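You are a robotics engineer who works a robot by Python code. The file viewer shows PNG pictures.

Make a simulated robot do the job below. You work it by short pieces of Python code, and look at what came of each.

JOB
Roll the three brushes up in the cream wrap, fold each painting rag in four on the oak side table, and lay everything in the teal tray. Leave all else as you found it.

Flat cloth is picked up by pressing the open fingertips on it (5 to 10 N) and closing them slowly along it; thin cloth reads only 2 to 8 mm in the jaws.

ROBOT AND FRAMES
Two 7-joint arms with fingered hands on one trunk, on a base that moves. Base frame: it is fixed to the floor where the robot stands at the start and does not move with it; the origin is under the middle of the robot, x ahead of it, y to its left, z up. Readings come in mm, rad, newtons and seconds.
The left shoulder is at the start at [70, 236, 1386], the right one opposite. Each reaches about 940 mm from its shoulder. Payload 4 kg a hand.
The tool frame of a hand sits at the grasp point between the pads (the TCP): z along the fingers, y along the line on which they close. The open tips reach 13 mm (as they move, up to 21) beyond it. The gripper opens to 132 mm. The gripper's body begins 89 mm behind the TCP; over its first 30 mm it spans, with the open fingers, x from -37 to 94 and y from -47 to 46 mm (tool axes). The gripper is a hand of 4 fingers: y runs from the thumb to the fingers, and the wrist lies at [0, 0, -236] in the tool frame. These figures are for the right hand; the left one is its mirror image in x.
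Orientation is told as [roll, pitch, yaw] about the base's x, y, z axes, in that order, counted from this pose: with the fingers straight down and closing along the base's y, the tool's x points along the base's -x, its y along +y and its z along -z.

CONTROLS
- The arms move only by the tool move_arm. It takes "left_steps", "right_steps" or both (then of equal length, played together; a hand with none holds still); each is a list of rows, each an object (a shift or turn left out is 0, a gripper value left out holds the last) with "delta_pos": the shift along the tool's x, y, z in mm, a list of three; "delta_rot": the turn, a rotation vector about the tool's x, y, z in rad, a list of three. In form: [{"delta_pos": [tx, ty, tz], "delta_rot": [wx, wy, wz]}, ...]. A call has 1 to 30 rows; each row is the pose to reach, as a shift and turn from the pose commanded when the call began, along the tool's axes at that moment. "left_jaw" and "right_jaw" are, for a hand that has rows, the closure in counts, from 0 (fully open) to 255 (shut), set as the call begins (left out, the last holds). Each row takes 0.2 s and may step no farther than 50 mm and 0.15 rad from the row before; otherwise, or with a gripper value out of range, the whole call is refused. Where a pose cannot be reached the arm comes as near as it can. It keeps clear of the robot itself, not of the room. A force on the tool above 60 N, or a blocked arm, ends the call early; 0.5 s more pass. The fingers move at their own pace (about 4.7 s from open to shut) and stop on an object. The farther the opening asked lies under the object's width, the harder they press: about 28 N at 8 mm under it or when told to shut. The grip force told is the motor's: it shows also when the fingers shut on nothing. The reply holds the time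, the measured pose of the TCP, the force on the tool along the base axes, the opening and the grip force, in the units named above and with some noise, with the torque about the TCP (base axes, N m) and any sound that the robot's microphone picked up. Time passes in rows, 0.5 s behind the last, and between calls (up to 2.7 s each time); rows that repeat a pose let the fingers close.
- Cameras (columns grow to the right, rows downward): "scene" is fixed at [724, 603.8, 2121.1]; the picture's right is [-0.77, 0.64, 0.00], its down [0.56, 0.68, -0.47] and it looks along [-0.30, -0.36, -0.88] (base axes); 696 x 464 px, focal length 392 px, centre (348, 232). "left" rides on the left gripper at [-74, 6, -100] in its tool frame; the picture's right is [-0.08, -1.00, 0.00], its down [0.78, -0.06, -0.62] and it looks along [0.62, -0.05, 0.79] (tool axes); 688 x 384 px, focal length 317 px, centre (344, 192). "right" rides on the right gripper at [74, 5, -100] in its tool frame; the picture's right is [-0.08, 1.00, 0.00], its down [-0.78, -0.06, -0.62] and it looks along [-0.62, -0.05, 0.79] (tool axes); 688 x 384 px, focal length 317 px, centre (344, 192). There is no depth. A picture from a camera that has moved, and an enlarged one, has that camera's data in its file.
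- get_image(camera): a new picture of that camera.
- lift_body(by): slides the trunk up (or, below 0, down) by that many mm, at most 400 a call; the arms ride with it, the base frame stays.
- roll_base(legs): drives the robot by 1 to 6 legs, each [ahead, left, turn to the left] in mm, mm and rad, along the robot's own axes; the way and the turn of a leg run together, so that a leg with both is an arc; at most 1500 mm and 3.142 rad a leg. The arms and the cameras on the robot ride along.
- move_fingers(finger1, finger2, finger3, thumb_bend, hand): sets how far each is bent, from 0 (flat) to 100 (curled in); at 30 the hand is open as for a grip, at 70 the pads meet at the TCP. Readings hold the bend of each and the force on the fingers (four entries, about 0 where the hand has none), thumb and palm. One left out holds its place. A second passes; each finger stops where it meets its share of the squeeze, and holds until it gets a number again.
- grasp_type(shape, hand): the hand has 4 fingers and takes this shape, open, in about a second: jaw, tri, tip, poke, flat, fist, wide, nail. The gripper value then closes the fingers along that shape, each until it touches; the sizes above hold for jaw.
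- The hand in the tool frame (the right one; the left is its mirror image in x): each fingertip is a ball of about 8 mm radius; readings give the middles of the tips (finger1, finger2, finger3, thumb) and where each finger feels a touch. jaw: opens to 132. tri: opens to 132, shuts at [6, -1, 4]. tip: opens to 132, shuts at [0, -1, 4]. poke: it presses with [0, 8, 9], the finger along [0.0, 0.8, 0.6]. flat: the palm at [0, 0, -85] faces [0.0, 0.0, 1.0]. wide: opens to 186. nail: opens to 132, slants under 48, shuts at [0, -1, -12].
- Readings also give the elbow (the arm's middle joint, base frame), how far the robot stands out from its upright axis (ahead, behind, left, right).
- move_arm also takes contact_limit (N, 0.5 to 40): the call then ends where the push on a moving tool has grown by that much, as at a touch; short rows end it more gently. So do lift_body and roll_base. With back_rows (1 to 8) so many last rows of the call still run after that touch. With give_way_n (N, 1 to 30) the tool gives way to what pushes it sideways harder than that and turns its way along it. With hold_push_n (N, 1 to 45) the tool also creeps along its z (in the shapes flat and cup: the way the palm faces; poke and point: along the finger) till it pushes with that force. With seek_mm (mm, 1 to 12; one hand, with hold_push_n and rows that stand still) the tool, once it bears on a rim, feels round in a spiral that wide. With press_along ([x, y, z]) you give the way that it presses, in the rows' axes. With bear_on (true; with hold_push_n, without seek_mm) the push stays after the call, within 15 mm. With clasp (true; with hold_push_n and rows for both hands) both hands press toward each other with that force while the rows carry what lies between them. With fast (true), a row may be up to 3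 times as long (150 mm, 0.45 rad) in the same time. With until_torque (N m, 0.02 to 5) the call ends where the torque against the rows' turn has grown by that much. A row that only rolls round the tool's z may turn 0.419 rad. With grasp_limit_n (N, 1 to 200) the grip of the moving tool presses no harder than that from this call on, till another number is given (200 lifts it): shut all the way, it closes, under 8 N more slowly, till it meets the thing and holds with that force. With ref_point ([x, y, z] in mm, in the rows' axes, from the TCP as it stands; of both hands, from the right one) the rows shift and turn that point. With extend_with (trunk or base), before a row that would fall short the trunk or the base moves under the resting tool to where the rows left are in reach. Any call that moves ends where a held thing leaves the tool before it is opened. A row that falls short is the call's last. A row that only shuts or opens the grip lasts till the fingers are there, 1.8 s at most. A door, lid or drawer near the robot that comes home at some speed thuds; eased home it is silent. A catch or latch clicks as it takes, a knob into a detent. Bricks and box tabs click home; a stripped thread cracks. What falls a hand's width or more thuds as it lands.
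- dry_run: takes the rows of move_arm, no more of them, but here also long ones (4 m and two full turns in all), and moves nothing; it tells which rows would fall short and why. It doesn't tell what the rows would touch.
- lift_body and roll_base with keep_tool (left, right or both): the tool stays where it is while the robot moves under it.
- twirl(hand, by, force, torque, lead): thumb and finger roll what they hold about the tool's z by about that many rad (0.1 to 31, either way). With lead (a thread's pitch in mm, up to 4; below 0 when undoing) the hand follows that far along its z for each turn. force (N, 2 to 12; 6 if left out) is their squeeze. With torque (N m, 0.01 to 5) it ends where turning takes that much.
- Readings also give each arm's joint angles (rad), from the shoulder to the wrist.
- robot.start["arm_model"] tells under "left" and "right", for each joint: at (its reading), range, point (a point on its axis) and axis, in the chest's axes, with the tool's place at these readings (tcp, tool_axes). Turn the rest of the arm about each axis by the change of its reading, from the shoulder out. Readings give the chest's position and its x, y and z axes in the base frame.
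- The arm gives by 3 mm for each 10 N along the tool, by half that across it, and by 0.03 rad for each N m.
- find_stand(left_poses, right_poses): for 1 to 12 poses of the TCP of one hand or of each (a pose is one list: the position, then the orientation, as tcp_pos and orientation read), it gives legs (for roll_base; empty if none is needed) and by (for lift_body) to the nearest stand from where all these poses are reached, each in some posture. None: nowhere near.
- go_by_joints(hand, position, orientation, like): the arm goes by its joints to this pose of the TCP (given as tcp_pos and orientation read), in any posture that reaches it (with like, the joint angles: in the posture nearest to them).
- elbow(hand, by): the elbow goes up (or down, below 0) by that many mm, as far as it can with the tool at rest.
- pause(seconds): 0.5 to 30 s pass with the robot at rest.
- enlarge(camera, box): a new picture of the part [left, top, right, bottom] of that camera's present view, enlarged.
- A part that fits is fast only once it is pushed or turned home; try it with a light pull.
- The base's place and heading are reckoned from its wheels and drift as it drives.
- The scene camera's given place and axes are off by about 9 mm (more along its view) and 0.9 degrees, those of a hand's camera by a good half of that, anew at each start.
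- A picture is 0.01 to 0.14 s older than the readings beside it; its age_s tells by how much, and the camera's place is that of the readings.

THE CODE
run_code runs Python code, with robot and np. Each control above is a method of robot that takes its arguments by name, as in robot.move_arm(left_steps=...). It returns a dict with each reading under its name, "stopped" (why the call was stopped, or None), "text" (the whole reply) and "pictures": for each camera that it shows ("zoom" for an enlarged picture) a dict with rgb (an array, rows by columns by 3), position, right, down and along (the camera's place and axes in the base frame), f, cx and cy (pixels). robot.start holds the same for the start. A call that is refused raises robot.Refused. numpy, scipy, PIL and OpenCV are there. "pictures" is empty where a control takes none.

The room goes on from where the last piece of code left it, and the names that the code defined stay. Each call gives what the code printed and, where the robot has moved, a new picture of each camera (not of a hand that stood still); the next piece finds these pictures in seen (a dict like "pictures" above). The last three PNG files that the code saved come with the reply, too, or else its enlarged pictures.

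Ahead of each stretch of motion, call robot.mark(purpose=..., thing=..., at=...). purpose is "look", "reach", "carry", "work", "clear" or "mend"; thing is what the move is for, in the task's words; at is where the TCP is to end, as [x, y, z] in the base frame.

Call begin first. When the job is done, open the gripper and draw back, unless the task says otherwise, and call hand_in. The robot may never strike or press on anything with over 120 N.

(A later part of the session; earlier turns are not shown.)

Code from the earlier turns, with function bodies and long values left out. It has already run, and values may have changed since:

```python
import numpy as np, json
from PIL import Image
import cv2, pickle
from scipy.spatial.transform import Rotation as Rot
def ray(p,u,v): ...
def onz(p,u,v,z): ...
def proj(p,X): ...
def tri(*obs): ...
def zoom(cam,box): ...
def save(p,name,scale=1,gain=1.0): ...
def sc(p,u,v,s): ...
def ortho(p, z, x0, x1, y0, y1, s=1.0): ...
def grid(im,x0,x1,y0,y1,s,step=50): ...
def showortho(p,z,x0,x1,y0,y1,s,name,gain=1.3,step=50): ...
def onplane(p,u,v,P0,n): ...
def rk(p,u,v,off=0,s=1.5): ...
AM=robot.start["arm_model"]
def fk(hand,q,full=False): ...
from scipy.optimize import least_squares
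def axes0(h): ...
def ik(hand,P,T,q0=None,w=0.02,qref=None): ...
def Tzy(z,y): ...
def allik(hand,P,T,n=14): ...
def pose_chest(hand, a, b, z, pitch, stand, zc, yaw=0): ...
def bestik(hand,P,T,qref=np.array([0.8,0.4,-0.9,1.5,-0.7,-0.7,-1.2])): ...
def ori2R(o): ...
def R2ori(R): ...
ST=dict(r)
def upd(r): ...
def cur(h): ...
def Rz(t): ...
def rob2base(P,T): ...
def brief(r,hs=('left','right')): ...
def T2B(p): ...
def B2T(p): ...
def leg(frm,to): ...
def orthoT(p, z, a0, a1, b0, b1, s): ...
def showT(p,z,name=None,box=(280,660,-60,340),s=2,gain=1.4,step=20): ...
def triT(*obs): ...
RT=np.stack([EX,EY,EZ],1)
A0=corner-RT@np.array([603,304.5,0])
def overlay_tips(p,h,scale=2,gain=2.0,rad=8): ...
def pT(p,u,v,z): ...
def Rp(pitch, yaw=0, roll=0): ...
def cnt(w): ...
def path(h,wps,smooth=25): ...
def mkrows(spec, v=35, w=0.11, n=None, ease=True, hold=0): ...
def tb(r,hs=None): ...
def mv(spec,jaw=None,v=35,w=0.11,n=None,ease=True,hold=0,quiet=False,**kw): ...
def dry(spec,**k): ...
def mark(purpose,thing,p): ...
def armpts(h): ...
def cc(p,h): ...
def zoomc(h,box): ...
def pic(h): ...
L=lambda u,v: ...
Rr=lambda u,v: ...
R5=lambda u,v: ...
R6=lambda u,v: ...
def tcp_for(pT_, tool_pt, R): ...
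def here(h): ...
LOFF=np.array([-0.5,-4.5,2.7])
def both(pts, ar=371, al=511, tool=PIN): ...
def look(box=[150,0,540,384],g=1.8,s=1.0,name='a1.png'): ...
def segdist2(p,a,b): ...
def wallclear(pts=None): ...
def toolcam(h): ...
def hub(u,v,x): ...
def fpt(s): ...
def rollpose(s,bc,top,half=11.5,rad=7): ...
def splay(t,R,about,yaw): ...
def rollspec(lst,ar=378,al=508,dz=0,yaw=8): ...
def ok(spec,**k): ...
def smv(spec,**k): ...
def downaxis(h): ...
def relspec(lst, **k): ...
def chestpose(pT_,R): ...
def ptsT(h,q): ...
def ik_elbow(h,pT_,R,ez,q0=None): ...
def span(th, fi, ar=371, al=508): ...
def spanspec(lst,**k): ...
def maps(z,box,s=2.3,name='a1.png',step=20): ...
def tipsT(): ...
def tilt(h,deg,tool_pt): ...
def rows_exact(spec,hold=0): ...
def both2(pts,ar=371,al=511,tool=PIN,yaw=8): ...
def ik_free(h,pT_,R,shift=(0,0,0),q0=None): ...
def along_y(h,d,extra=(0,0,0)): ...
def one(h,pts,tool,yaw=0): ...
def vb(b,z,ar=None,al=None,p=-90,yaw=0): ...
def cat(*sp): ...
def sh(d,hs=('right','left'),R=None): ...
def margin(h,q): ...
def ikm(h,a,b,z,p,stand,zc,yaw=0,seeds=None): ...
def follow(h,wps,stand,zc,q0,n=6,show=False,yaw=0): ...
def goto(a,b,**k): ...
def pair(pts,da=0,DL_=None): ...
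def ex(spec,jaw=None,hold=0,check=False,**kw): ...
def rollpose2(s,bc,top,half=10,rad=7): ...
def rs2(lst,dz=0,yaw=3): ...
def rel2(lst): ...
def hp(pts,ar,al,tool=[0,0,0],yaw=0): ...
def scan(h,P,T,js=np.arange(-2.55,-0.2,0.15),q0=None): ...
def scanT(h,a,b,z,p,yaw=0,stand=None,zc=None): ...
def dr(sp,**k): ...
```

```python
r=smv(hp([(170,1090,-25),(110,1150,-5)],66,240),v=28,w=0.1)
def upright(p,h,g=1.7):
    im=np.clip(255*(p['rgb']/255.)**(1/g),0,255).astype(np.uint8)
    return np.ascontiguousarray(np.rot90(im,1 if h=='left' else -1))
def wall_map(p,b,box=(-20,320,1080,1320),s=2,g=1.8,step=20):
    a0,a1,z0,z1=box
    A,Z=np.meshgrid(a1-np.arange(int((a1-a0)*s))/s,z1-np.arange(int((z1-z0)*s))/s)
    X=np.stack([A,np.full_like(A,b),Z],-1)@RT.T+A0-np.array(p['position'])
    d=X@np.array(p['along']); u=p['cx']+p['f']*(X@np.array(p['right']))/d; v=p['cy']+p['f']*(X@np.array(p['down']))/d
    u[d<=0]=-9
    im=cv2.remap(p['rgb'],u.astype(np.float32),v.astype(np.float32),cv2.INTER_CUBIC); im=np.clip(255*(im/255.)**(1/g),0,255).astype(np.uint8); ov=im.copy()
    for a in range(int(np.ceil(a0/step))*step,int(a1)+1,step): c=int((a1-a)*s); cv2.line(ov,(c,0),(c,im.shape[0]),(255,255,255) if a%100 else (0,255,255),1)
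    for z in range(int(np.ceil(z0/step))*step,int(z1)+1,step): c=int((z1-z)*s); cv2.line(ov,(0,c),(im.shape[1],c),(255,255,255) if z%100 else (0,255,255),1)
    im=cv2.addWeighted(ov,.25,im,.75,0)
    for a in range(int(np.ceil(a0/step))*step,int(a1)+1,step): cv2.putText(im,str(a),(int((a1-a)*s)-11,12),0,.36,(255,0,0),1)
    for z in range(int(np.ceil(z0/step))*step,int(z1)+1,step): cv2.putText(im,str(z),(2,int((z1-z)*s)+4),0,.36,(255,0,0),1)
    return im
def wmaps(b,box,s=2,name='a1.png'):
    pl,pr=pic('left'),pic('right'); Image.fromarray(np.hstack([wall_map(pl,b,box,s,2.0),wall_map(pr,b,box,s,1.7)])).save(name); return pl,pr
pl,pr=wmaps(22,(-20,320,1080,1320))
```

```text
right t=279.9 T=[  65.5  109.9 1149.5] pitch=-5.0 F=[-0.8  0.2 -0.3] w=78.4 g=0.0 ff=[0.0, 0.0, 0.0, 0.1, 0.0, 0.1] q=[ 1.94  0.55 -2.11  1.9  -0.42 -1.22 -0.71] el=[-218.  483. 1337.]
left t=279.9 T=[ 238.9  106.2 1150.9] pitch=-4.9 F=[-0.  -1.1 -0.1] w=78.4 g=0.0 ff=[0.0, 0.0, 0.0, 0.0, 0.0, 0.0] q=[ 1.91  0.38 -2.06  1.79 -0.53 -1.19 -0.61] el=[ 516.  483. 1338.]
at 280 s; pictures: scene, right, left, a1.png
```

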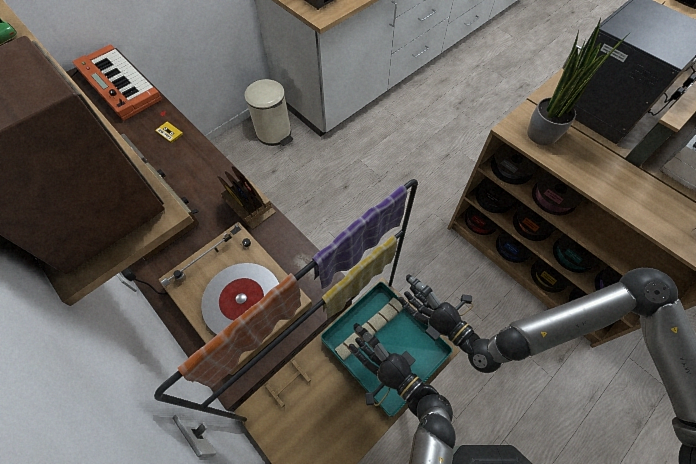

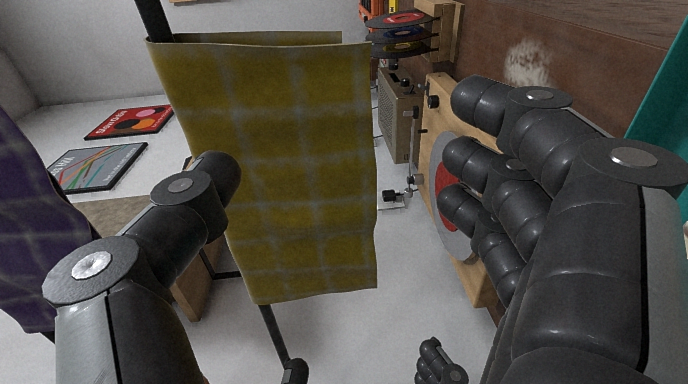

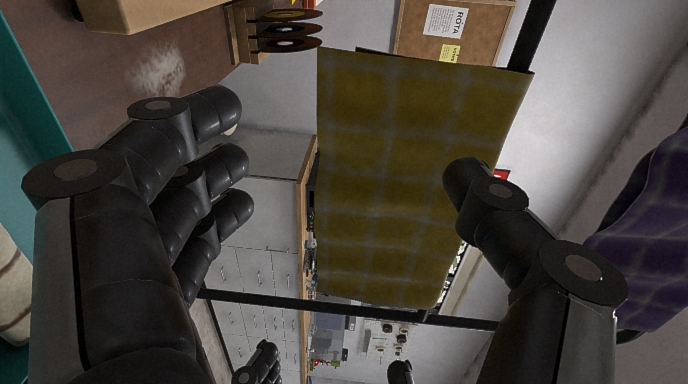

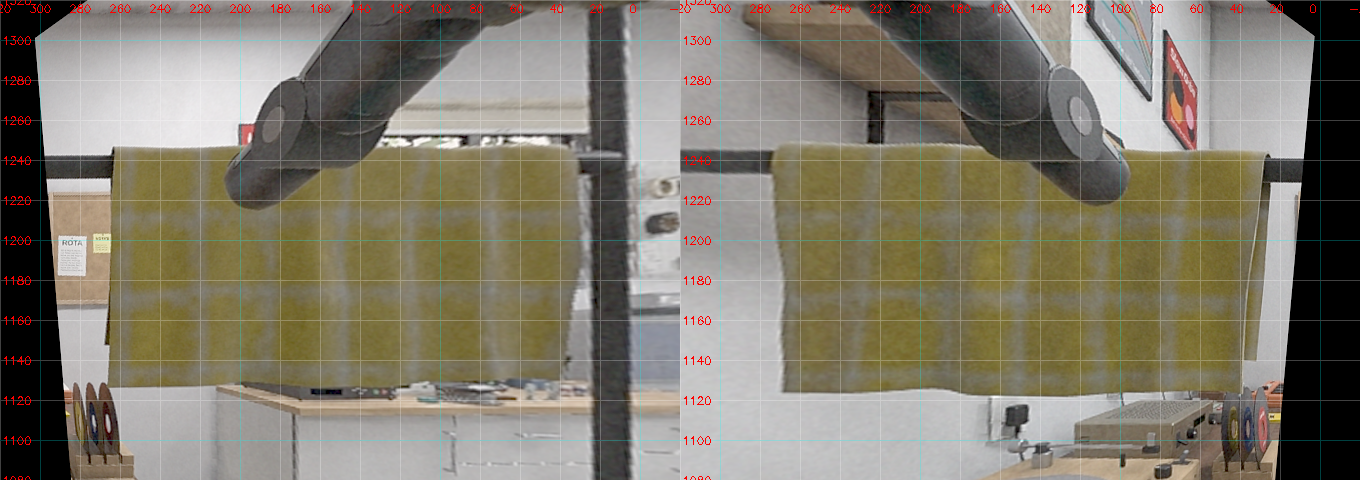

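```python
def shiftcam(p,d):
    q=dict(p); q['position']=np.array(p['position'])+RT@np.array(d,float); return q
plr=shiftcam(pl,-LOFF)
print('FL',triT((plr,317,47.5),(pr,377,288)),'FR',triT((plr,316,289),(pr,371,42)))
print('topL',triT((plr,533,73),(pr,256,304)),'topR',triT((plr,432,309),(pr,147,41)))
print('back L ray',[B2T(p_).round(1) for p_ in []])
def onb(p,u,v,b):
    d=np.array(p['along'])+(u-p['cx'])/p['f']*np.array(p['right'])+(v-p['cy'])/p['f']*np.array(p['down']); o=B2T(p['position']); d=RT.T@d
    return (o+d*(b-o[1])/d[1]).round(1)
for b in(0,8): print('backL',onb(plr,356,48,b),'backR',onb(pr,342,31,b))
s=zoom('scene',[315,225,410,325])
showT(s,1126-26,name='a2.png',box=(-20,320,-60,80),s=3.5,gain=1.4,step=10)
a=[zoomc('left',[280,20,560,330]),zoomc('right',[130,20,410,330])]
Image.fromarray(np.hstack([upright(a[0],'left',2.0),upright(a[1],'right')])).save('a3.png')
```

```text
FL (array([ 265.7,   25.1, 1123.8]), [0.1, 0.1]) FR (array([  39.1,   23.2, 1125.3]), [1.7, 1.7])
topL (array([ 264.1,   27.3, 1243.3]), [0.1, 0.1]) topR (array([  27.4,   21.5, 1244.7]), [1.3, 1.3])
back L ray []
backL [ 261.5    0.  1144.6] backR [  36.6    0.  1137.8]
backL [ 263.4    8.  1144.8] backR [  35.1    8.  1138.3]
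at 280 s; pictures: a2.png, a3.png
```

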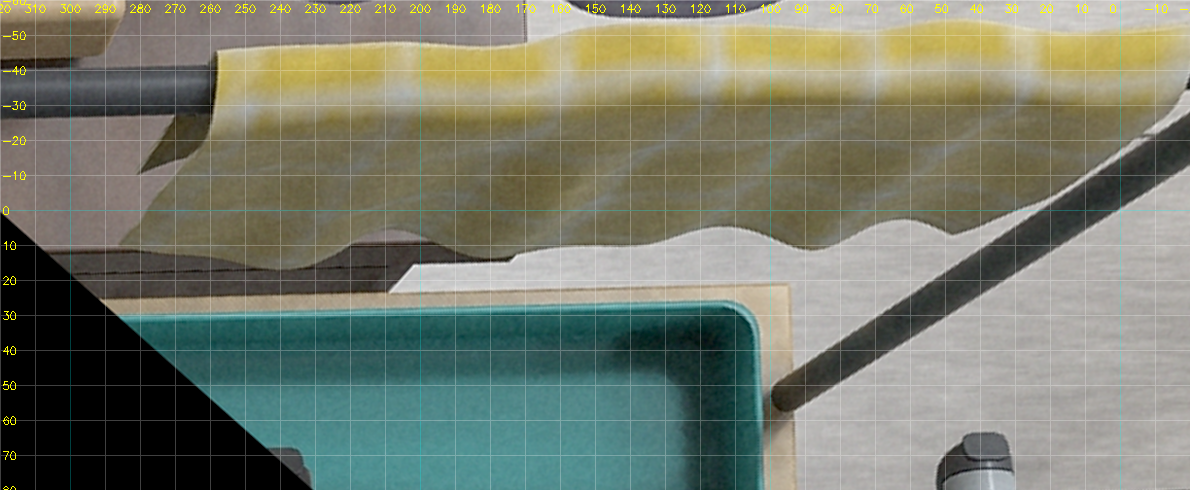

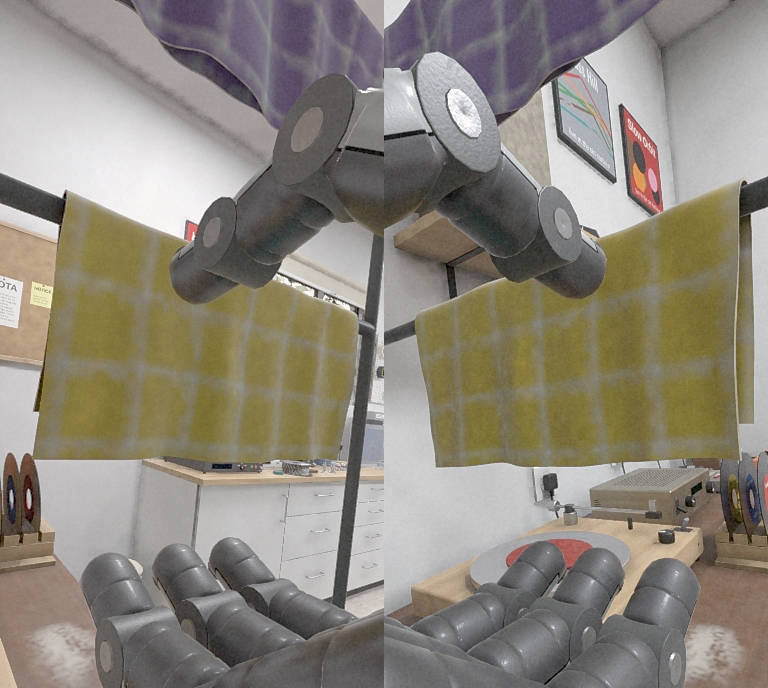

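```python
def fp(w): return [0,w/2+8.3,4.5]
def two(ptsR,ptsL,tool,yaw=0):
    o={'right':[],'left':[]}
    for h,pts,y in(('right',ptsR,yaw),('left',ptsL,-yaw)):
        for a,b,z,p in pts:
            R=Rp(p,y); o[h].append((tcp_for([a,b,z],tool,R)+(LOFF if h=='left' else 0),R))
    return o
mark('reach','yellow rag',[65,24,1163])
sp=two([(65,60,1106,6),(65,18,1106,13),(65,11,1114,14),(65,10,1126.5,14)],[(240,62,1106,6),(240,22,1106,13),(240,15,1114,14),(240,14,1126.5,14)],fp(62))
print(dr(sp,v=14,w=0.07))
r=smv(sp,v=14,w=0.07,jaw={'left':62,'right':62}); print(tipsT())
def ul(bl=[150,0,540,384],br=None,name='a2.png',s=1.0):
    br=br or [688-bl[2],bl[1],688-bl[0],bl[3]]
    a=[zoomc('left',bl),zoomc('right',br)]; im=np.hstack([upright(a[0],'left',2.0),upright(a[1],'right')])
    if s!=1: im=cv2.resize(im,None,fx=s,fy=s,interpolation=cv2.INTER_CUBIC)
    Image.fromarray(im).save(name); return a
ul([100,0,688,384],s=1.3);
```

```text
every row is in reach
right t=282.9 T=[  64.9   25.2 1164.3] pitch=14.0 F=[-1.4  0.7 -1. ] w=62.2 g=0.2 ff=[0.0, 0.0, 0.0, 0.0, 0.1, 0.0] q=[ 1.85  0.31 -2.51  1.47  0.62 -1.22 -1.25] el=[-146.  450. 1311.]
left t=282.9 T=[ 239.5   23.7 1167.4] pitch=13.9 F=[ 0.1 -1.3 -0.2] w=62.2 g=0.0 ff=[0.1, 0.1, 0.0, 0.0, 0.1, 0.0] q=[ 1.93  0.1  -2.54  1.41  0.14 -1.24 -0.74] el=[ 429.  465. 1339.]
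left [array([ 261.6,    9.4, 1130.7]), array([ 239.6,    9.8, 1129.7]), array([ 216.6,    9.7, 1130.1]), array([ 239.5,   29.5, 1208. ])] tq [-0.04 -0.02 -0.05]
right [array([  41.8,   11.2, 1127.1]), array([  64.9,   11.2, 1126.9]), array([  88.5,   11.1, 1127.6]), array([  64.7,   31.3, 1204.7])] tq [-0.24  0.05  0.34]
None
at 283 s; pictures: scene, right, left, a2.png
```

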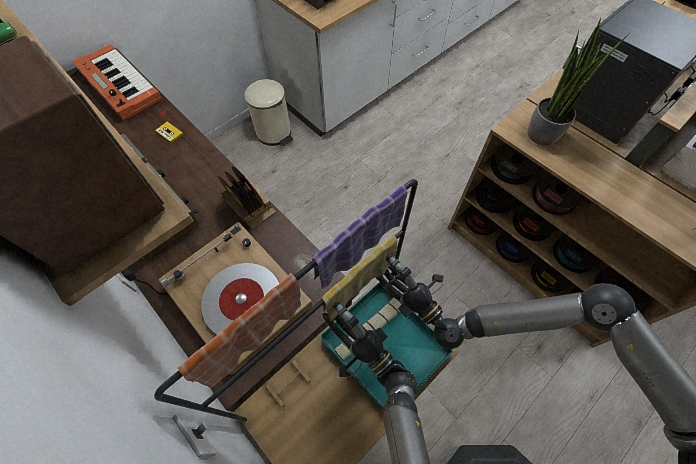

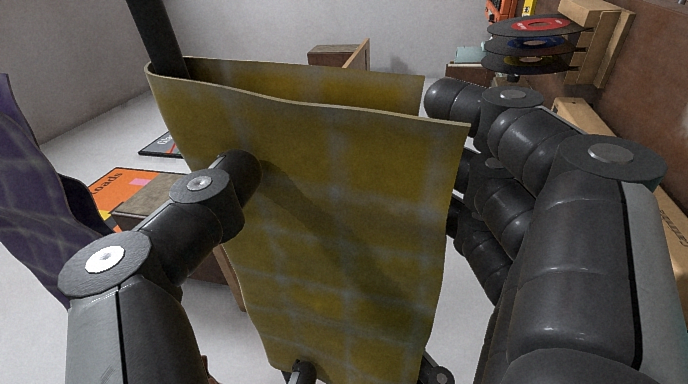

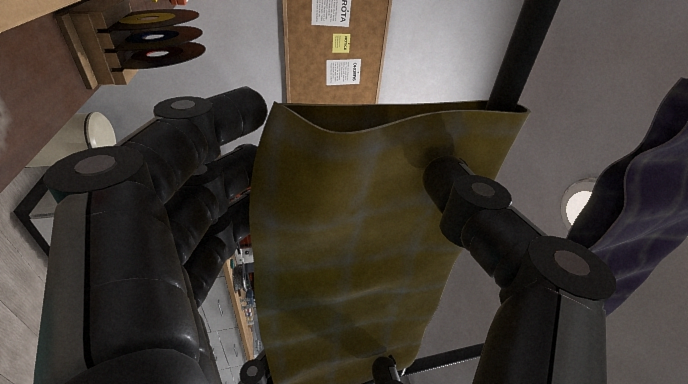

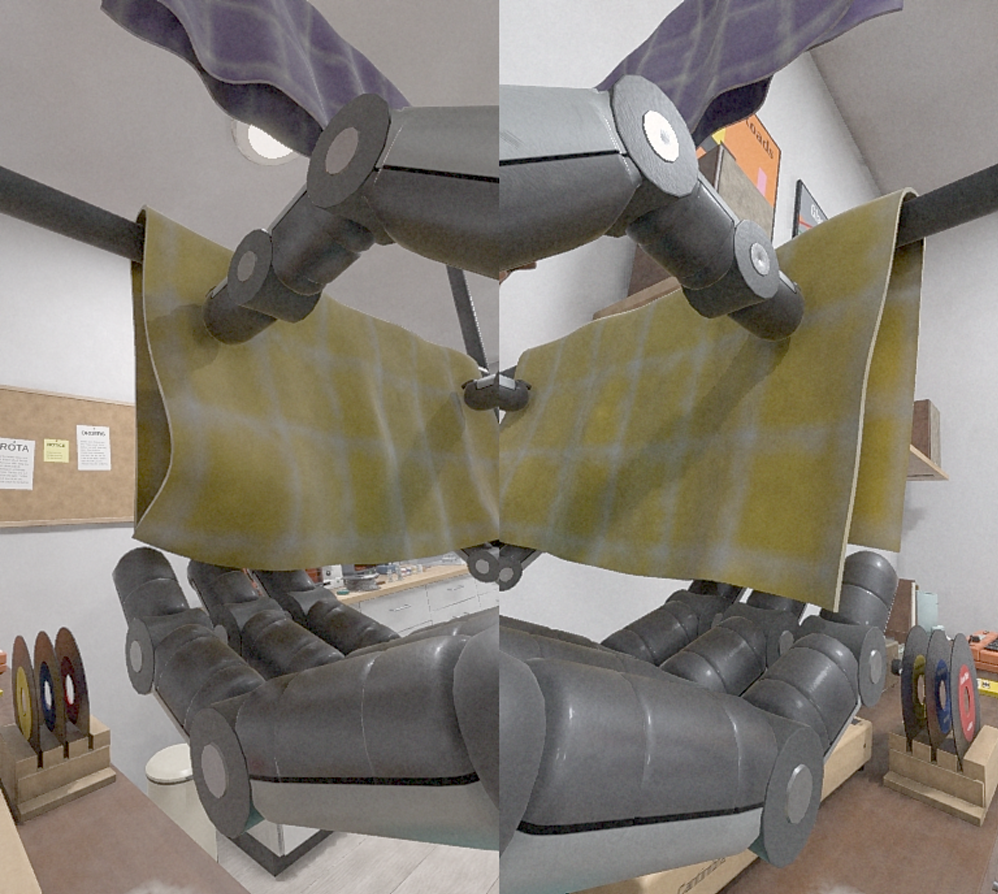

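```python
ul([170,70,370,270],s=1.4);
```

```text
at 283 s; pictures: a2.png
```

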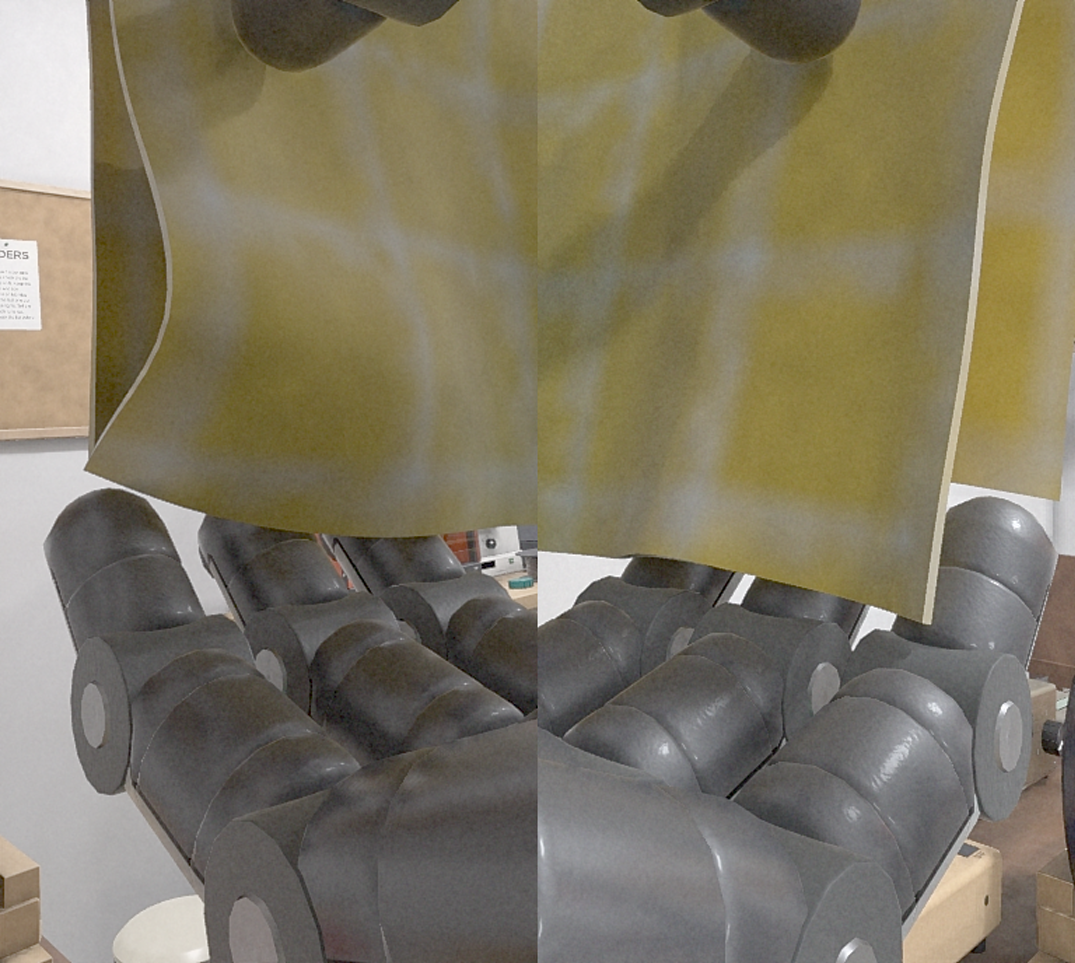

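```python
mark('mend','yellow rag',[240,22,1175])
def oneL(h,pts,tool,yaw=0):
    return {h:[(tcp_for([a,b,z],tool,Rp(p,yaw))+(LOFF if h=='left' else 0),Rp(p,yaw)) for a,b,z,p in pts]}
sp=oneL('left',[(240,14,1109,14),(240,8,1108,15)],fp(84))
sp2=oneL('left',[(240,8,1126.5,15)],fp(84))
print(dr(cat(sp,sp2),v=6))
r=smv(sp,n=5,jaw={'left':84})
ul([100,0,688,384],s=1.3);
```

```text
every row is in reach
left t=284.4 T=[ 239.3   21.2 1158.1] pitch=14.9 F=[ 0.1 -1.4 -0.1] w=81.8 g=0.2 ff=[0.0, 0.0, 0.0, 0.0, 0.0, 0.1] q=[ 1.89  0.09 -2.56  1.37  0.24 -1.25 -0.8 ] el=[ 427.  461. 1326.]
at 285 s; pictures: scene, left, a2.png
```

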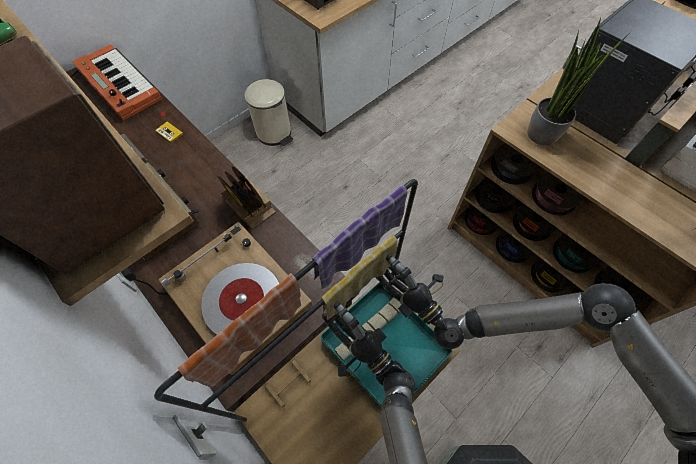

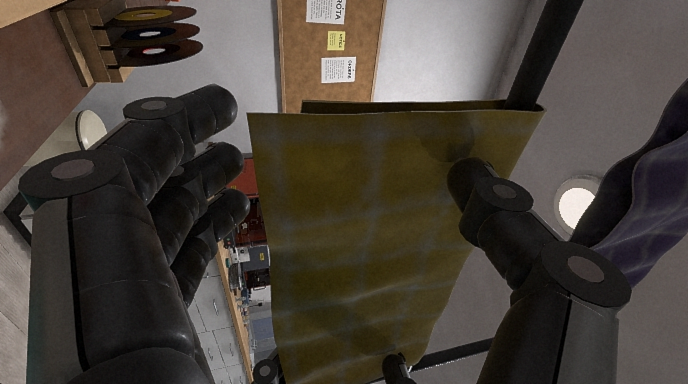

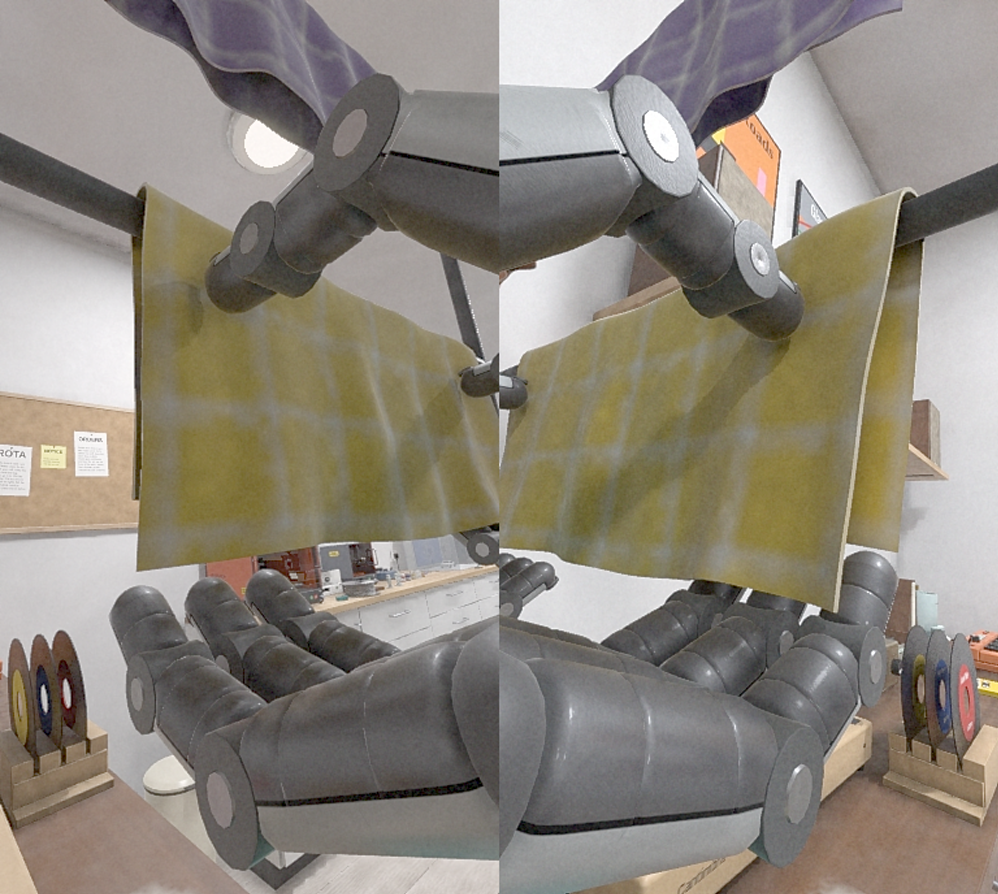

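```python
pl2=pic('left')
print('corner by two left views',triT((pl,317,47.5),(pl2,247,112.5)))
for b in(8,14,20,26): print(onb(pl2,247,112.5,b),onb(pl2,303,101,b))
print(tipsT())
r=smv(oneL('left',[(240,7,1126,15)],fp(82)),n=5)
ul([170,70,370,270],s=1.4);
```

```text
corner by two left views (array([ 262.4,   10.2, 1124.6]), [0.2, 0.2])
[ 261.3    8.  1124.4] [ 265.1    8.  1144.3]
[ 264.1   14.  1124.5] [ 267.6   14.  1143.3]
[ 266.8   20.  1124.6] [ 270.1   20.  1142.4]
[ 269.6   26.  1124.7] [ 272.7   26.  1141.4]
left [array([ 261.3,    4.8, 1112. ]), array([ 238.6,    3.2, 1110.8]), array([ 215.7,    3.4, 1110.9]), array([ 240.1,   30.8, 1208.3])] tq [-0.04 -0.01 -0.06]
right [array([  42.5,   11. , 1127. ]), array([  65.6,   11. , 1126.8]), array([  89.2,   10.9, 1127.5]), array([  65.4,   31.1, 1204.6])] tq [-0.22  0.04  0.3 ]
None
left t=286.1 T=[ 239.7   19.4 1175.4] pitch=15.1 F=[-0.2 -1.5  0. ] w=81.8 g=0.0 ff=[0.0, 0.0, 0.1, 0.1, 0.0, 0.0] q=[ 1.92  0.11 -2.53  1.38  0.21 -1.24 -0.81] el=[ 432.  464. 1334.]
at 286 s; pictures: scene, left, a2.png
```

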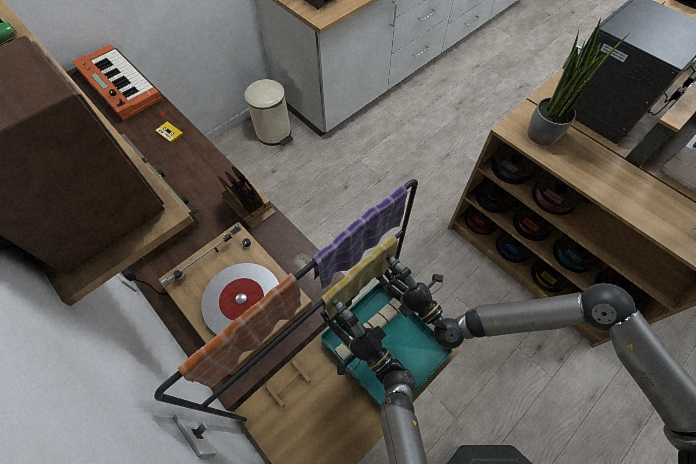

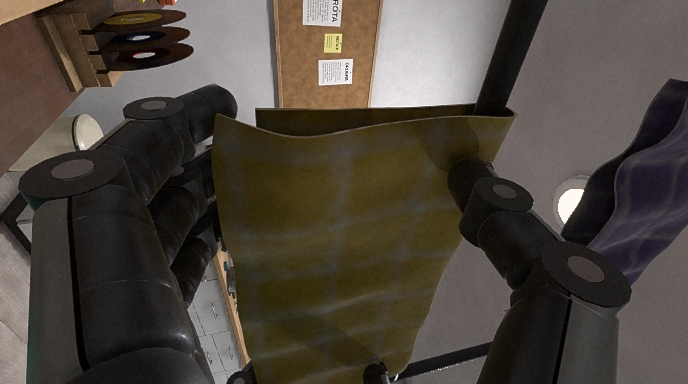

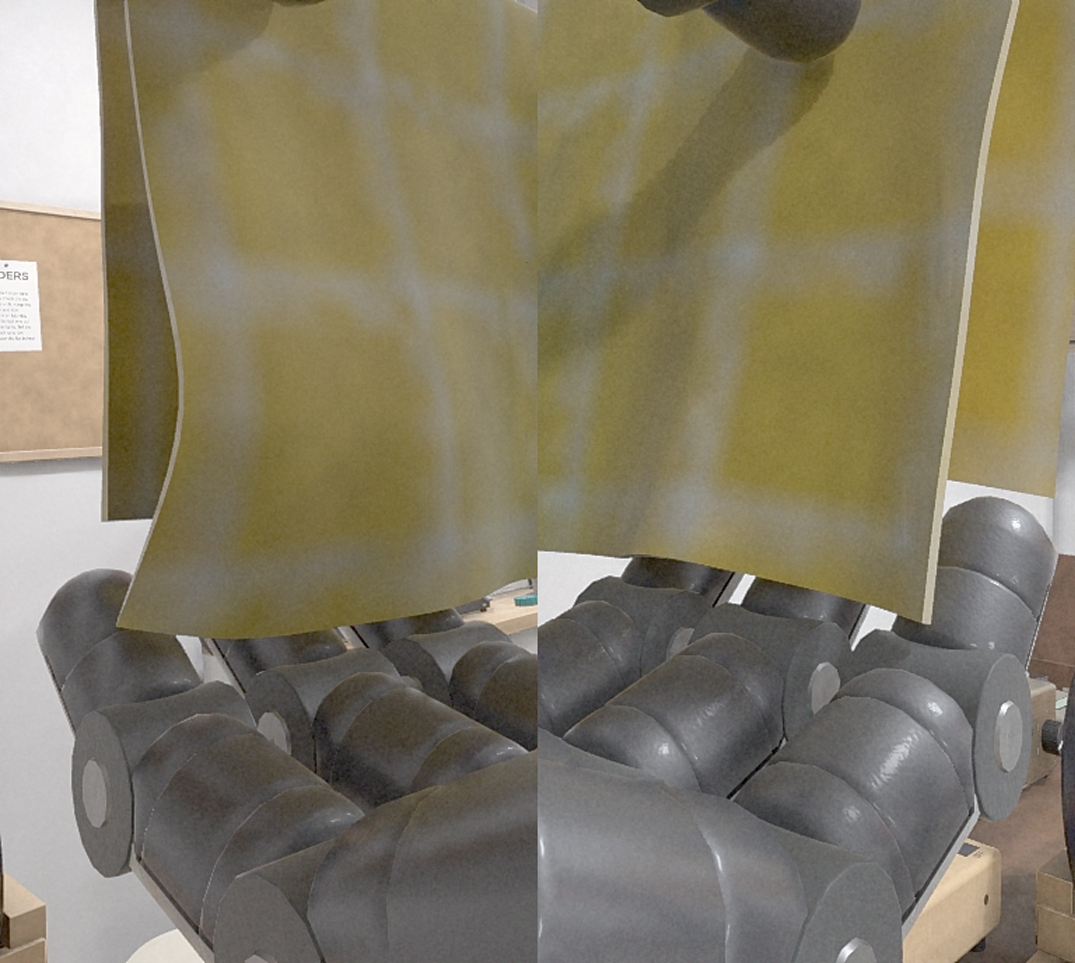

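```python
def scoop_close(db,dz,wend=5,lag=0.6,rate=5.6,hs=('right','left'),nhook=7):
    # close the jaws while finger 2 stays on its path (db toward me, dz up)
    N=int(np.ceil(max((ST[h+'_width']-wend)/rate for h in hs)+lag))+1; sp={}
    for h in hs:
        P,R=cur(h); w0=ST[h+'_width']; y=RT.T@R[:,1]; rows=[]
        for i in range(1,N+1):
            dw=np.clip((i-lag)*rate,0,w0-wend); u=min(1,i/nhook); u=u*u*(3-2*u)
            rows.append((B2T(P)+y*dw/2+np.array([0,db[h],dz[h]])*[0,u,u*u],R))
        sp[h]=rows
    return ex(sp,jaw={h:wend for h in hs},grasp_limit_n=10,check=True)
mark('work','yellow rag',[65,40,1140])
r=scoop_close({'right':23,'left':27},{'right':3,'left':2})
print(tipsT()); ul([170,70,430,300],s=1.3);
```

```text
right t=289.6 T=[  65.    41.  1139.1] pitch=14.0 F=[-1.3  0.4 -0.6] w=3.7 g=0.6 ff=[0.0, 0.0, 0.0, 0.0, 0.0, 0.1] q=[ 1.68  0.37 -2.39  1.45  0.96 -1.16 -1.67] el=[-162.  448. 1255.]
left t=289.6 T=[ 239.1   36.3 1140.7] pitch=15.1 F=[-0.1 -1.4  0. ] w=2.2 g=0.6 ff=[0.1, 0.0, 0.1, 0.0, 0.1, 0.0] q=[ 1.84  0.12 -2.56  1.4   0.45 -1.29 -1.02] el=[ 436.  458. 1308.]
left [array([ 262.3,   29.3, 1134.5]), array([ 239.2,   29.6, 1134.4]), array([ 216.4,   29.1, 1134. ]), array([ 239.7,   36.5, 1152.1])] tq [-0.02 -0.01 -0.01]
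right [array([  42.5,   33.9, 1130.4]), array([  65.1,   33.8, 1131.4]), array([  88.6,   34.6, 1132. ]), array([  64.6,   40.4, 1150.1])] tq [-0.16  0.04  0.3 ]
None
at 290 s; pictures: scene, right, left, a2.png
```

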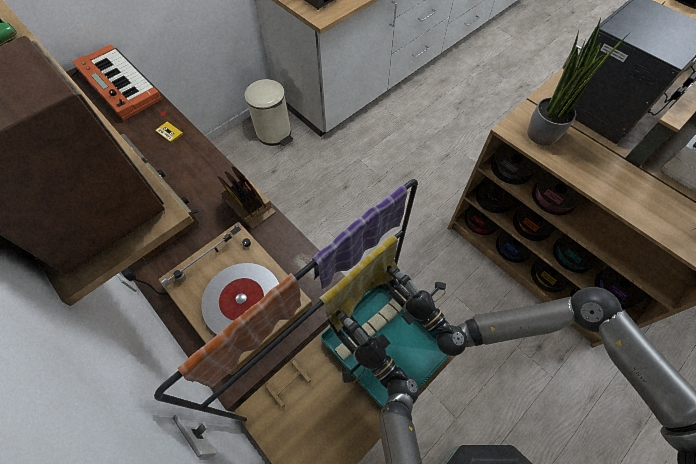

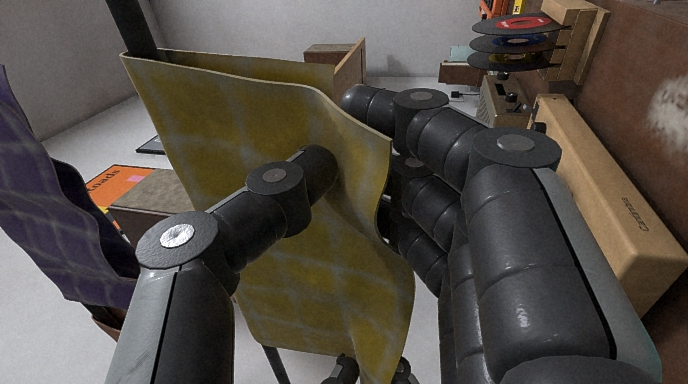

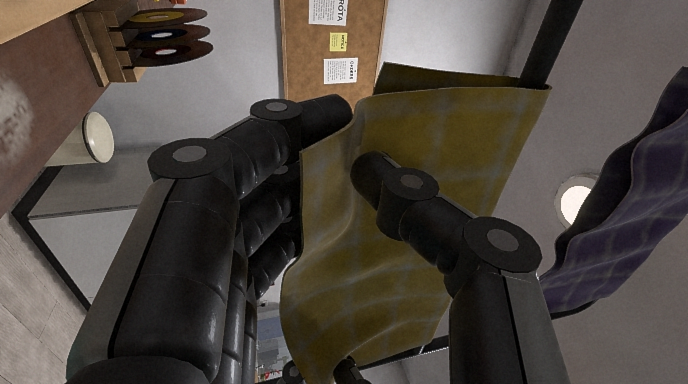

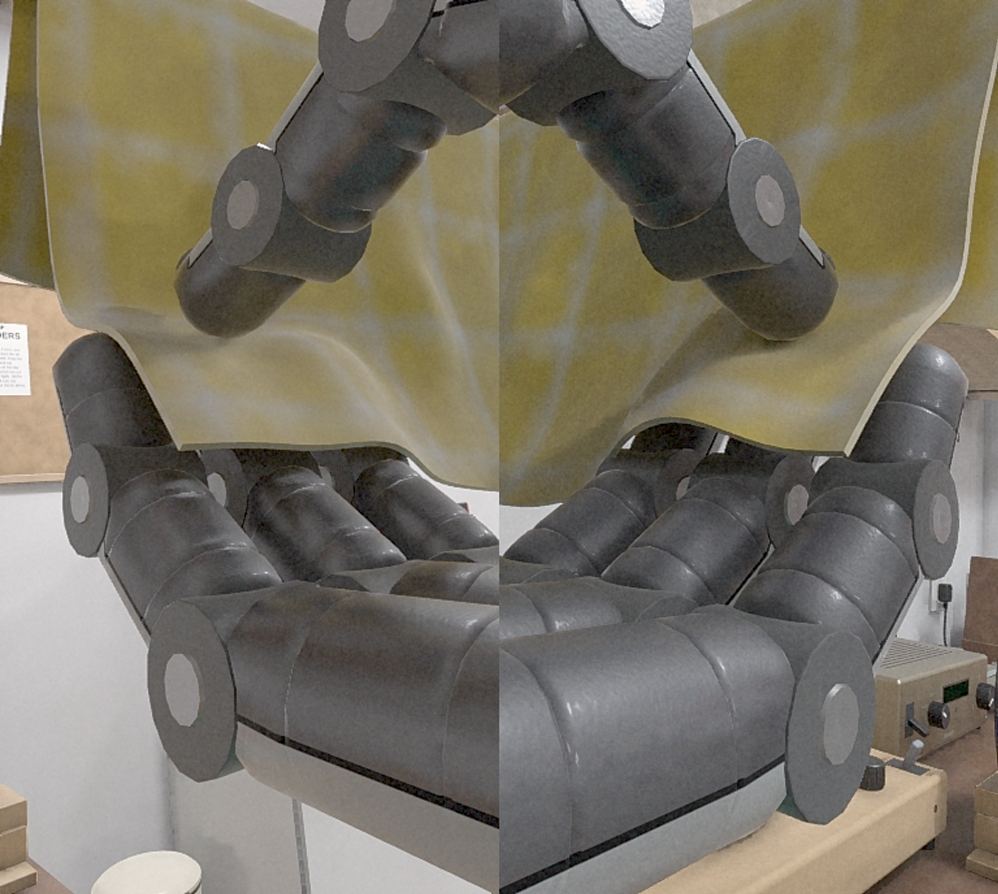

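```python
def firm(hs=('right','left'),v=74):
    for h in hs: r=upd(robot.move_fingers(hand=h,finger2=v,thumb_bend=v))
    tb(r,hs); print([ST[h+'_bend'] for h in hs])
firm()
ul([170,70,430,300],s=1.0);
sp=cat(two([(65,75,1165,5),(65,130,1200,-5),(65,185,1215,-15),(65,230,1200,-25)],[(240,75,1165,5),(240,130,1200,-5),(240,185,1215,-15),(240,230,1200,-25)],[0,0,0]))
print(dr(sp,v=18))
```

```text
right t=292.0 T=[  65.    41.  1139.1] pitch=14.0 F=[-1.3  0.5 -0.7] w=14.4 g=0.1 ff=[0.1, 0.1, 0.0, 0.1, 0.1, 0.0] q=[ 1.68  0.37 -2.39  1.45  0.96 -1.16 -1.67] el=[-162.  448. 1255.]
left t=292.0 T=[ 239.1   36.2 1140.8] pitch=15.1 F=[ 0.  -1.5  0.2] w=12.6 g=0.1 ff=[0.0, 0.0, 0.0, 0.0, 0.1, 0.0] q=[ 1.84  0.12 -2.56  1.4   0.45 -1.29 -1.01] el=[ 436.  458. 1308.]
[[69.0, 70.0, 69.0, 70.0], [70.0, 69.0, 70.0, 71.0]]
every row is in reach
at 292 s; pictures: scene, right, left, a2.png
```

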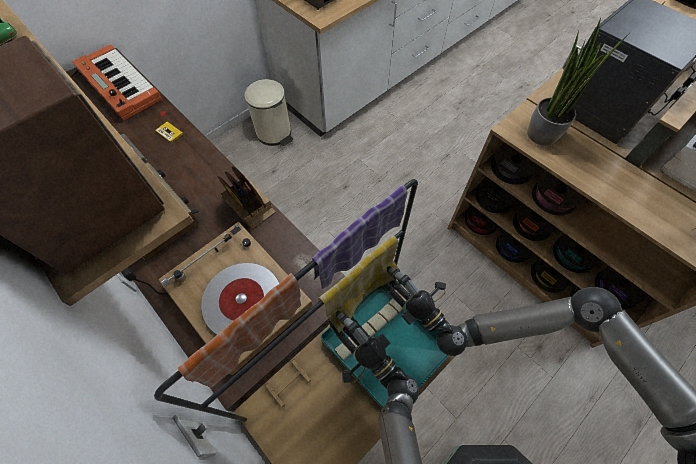

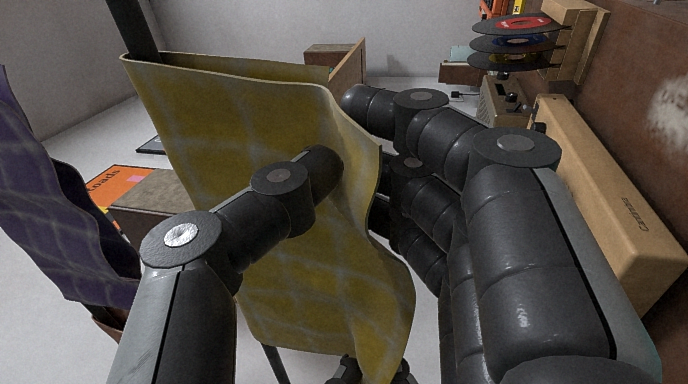

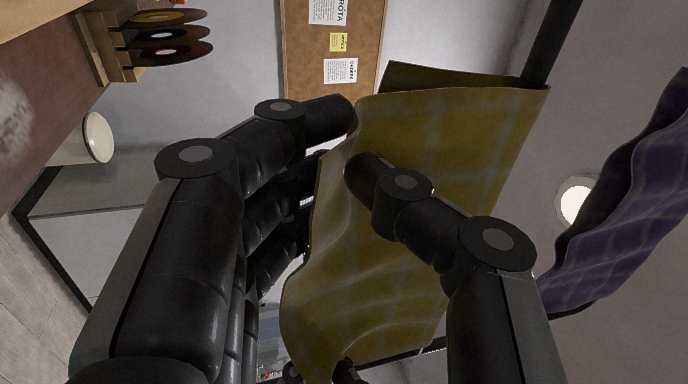

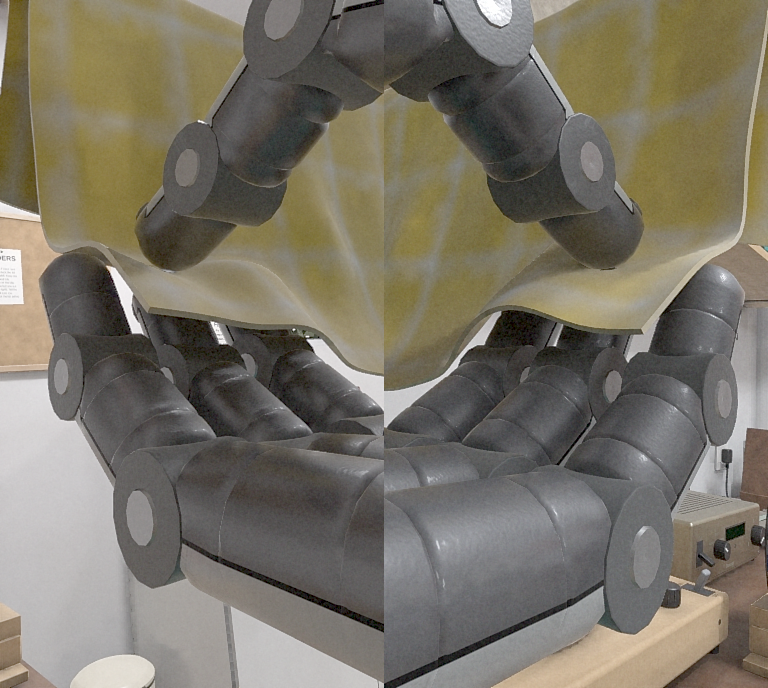

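```python
print(tipsT())
mark('carry','yellow rag',[64,235,1160])
pts=[(75,1150,6),(130,1165,-5),(200,1170,-18),(235,1160,-25)]
sp=two([(64.5-0.3*i,b,z,p) for i,(b,z,p) in enumerate(pts)],[(240.2+0.4*i,b,z,p) for i,(b,z,p) in enumerate(pts)],[0,0,0])
r=smv(sp,v=15,w=0.07); print(tipsT())
ul([0,0,688,384],s=1.2);
```

```text
left [array([ 261.7,   28. , 1135.6]), array([ 239.5,   29.4, 1133.4]), array([ 215.6,   29.8, 1135.7]), array([ 238.7,   34.9, 1148.8])] tq [-0.   -0.01 -0.03]
right [array([  42.5,   33.9, 1130.4]), array([  65.1,   35.2, 1132.7]), array([  88.6,   34.6, 1132. ]), array([  64.9,   40.4, 1148.2])] tq [-0.17  0.05  0.31]
None
right t=295.6 T=[  64.4  235.7 1159.7] pitch=-24.8 F=[-0.7  0.1  0.1] w=14.4 g=0.0 ff=[0.1, 0.0, 0.0, 0.1, 0.0, 0.0] q=[ 0.62  0.24 -0.44  2.27 -0.34 -1.72 -2.3 ] el=[-133.  559.  982.]
left t=295.6 T=[ 241.8  230.4 1162.1] pitch=-24.8 F=[ 0.4 -1.1 -0.6] w=12.6 g=0.0 ff=[0.1, 0.0, 0.0, 0.0, 0.1, 0.0] q=[ 0.65 -0.06 -0.3   2.13 -1.03 -1.76 -1.9 ] el=[378. 564. 985.]
left [array([ 264.4,  227.4, 1152.8]), array([ 242.3,  230. , 1152.1]), array([ 218.3,  228.9, 1154. ]), array([ 241.4,  224.3, 1167.4])] tq [ 0.02  0.01 -0.07]
right [array([  41.9,  235.5, 1148.7]), array([  64.7,  234.8, 1149.3]), array([  88. ,  235.3, 1150. ]), array([  65.1,  231.1, 1166.1])] tq [-0.05 -0.07  0.16]
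None
at 296 s; pictures: scene, right, left, a2.png
```

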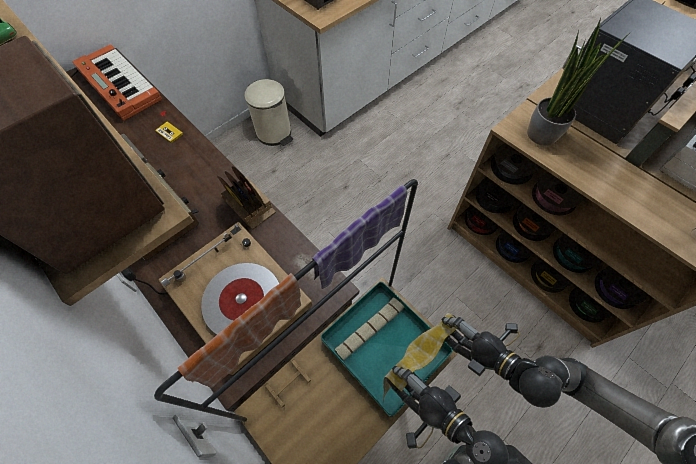

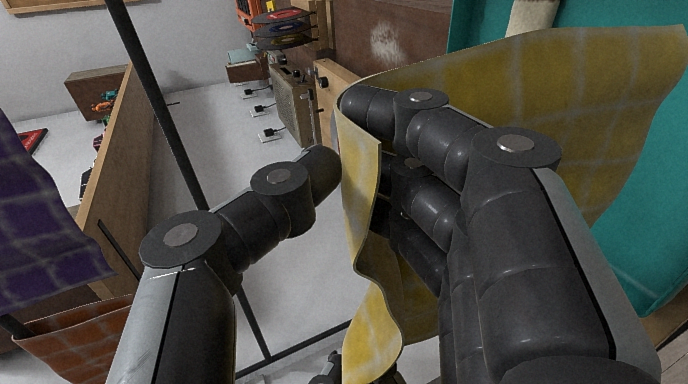

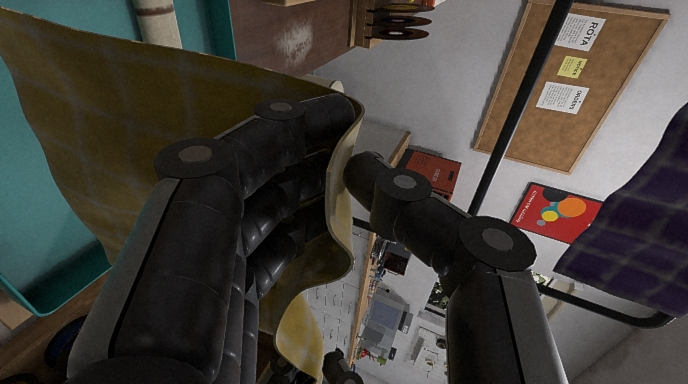

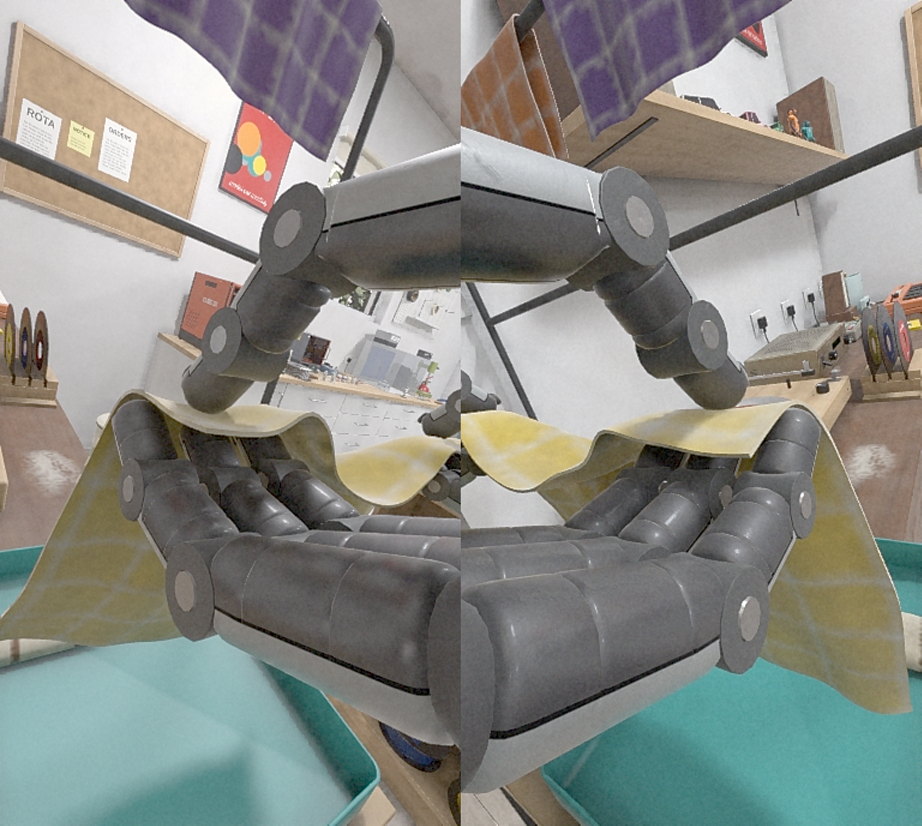

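```python
pl,pr=pic('left'),pic('right'); plr=shiftcam(pl,-LOFF)
Image.fromarray(np.hstack([upright(zoomc('left',[0,0,200,384]),'left',2.0),upright(zoomc('right',[488,0,688,384]),'right')])).save('a2.png')
Image.fromarray(np.vstack([cv2.resize(np.clip(255*(p['rgb']/255.)**(1/1.9),0,255).astype(np.uint8),None,fx=1.5,fy=1.5) for p in(pl,pr)])).save('a1.png')
def lay(be,ar,al,hang=206,p0=-27):
    z0=861+hang
    pts=[(be+32,z0+14,p0),(be+14,z0-2,p0-1),(be-8,z0-18,p0-3),(be-102,952,-38),(be-88,945,-40),(be-55,918,-46),(be-30,890,-50)]
    return two([(ar,b,z,p) for b,z,p in pts],[(al,b,z,p) for b,z,p in pts],[0,0,0])
print(dr(lay(265,63,244),v=20))
```

```text
every row is in reach
at 300 s; pictures: scene, a2.png, a1.png
```

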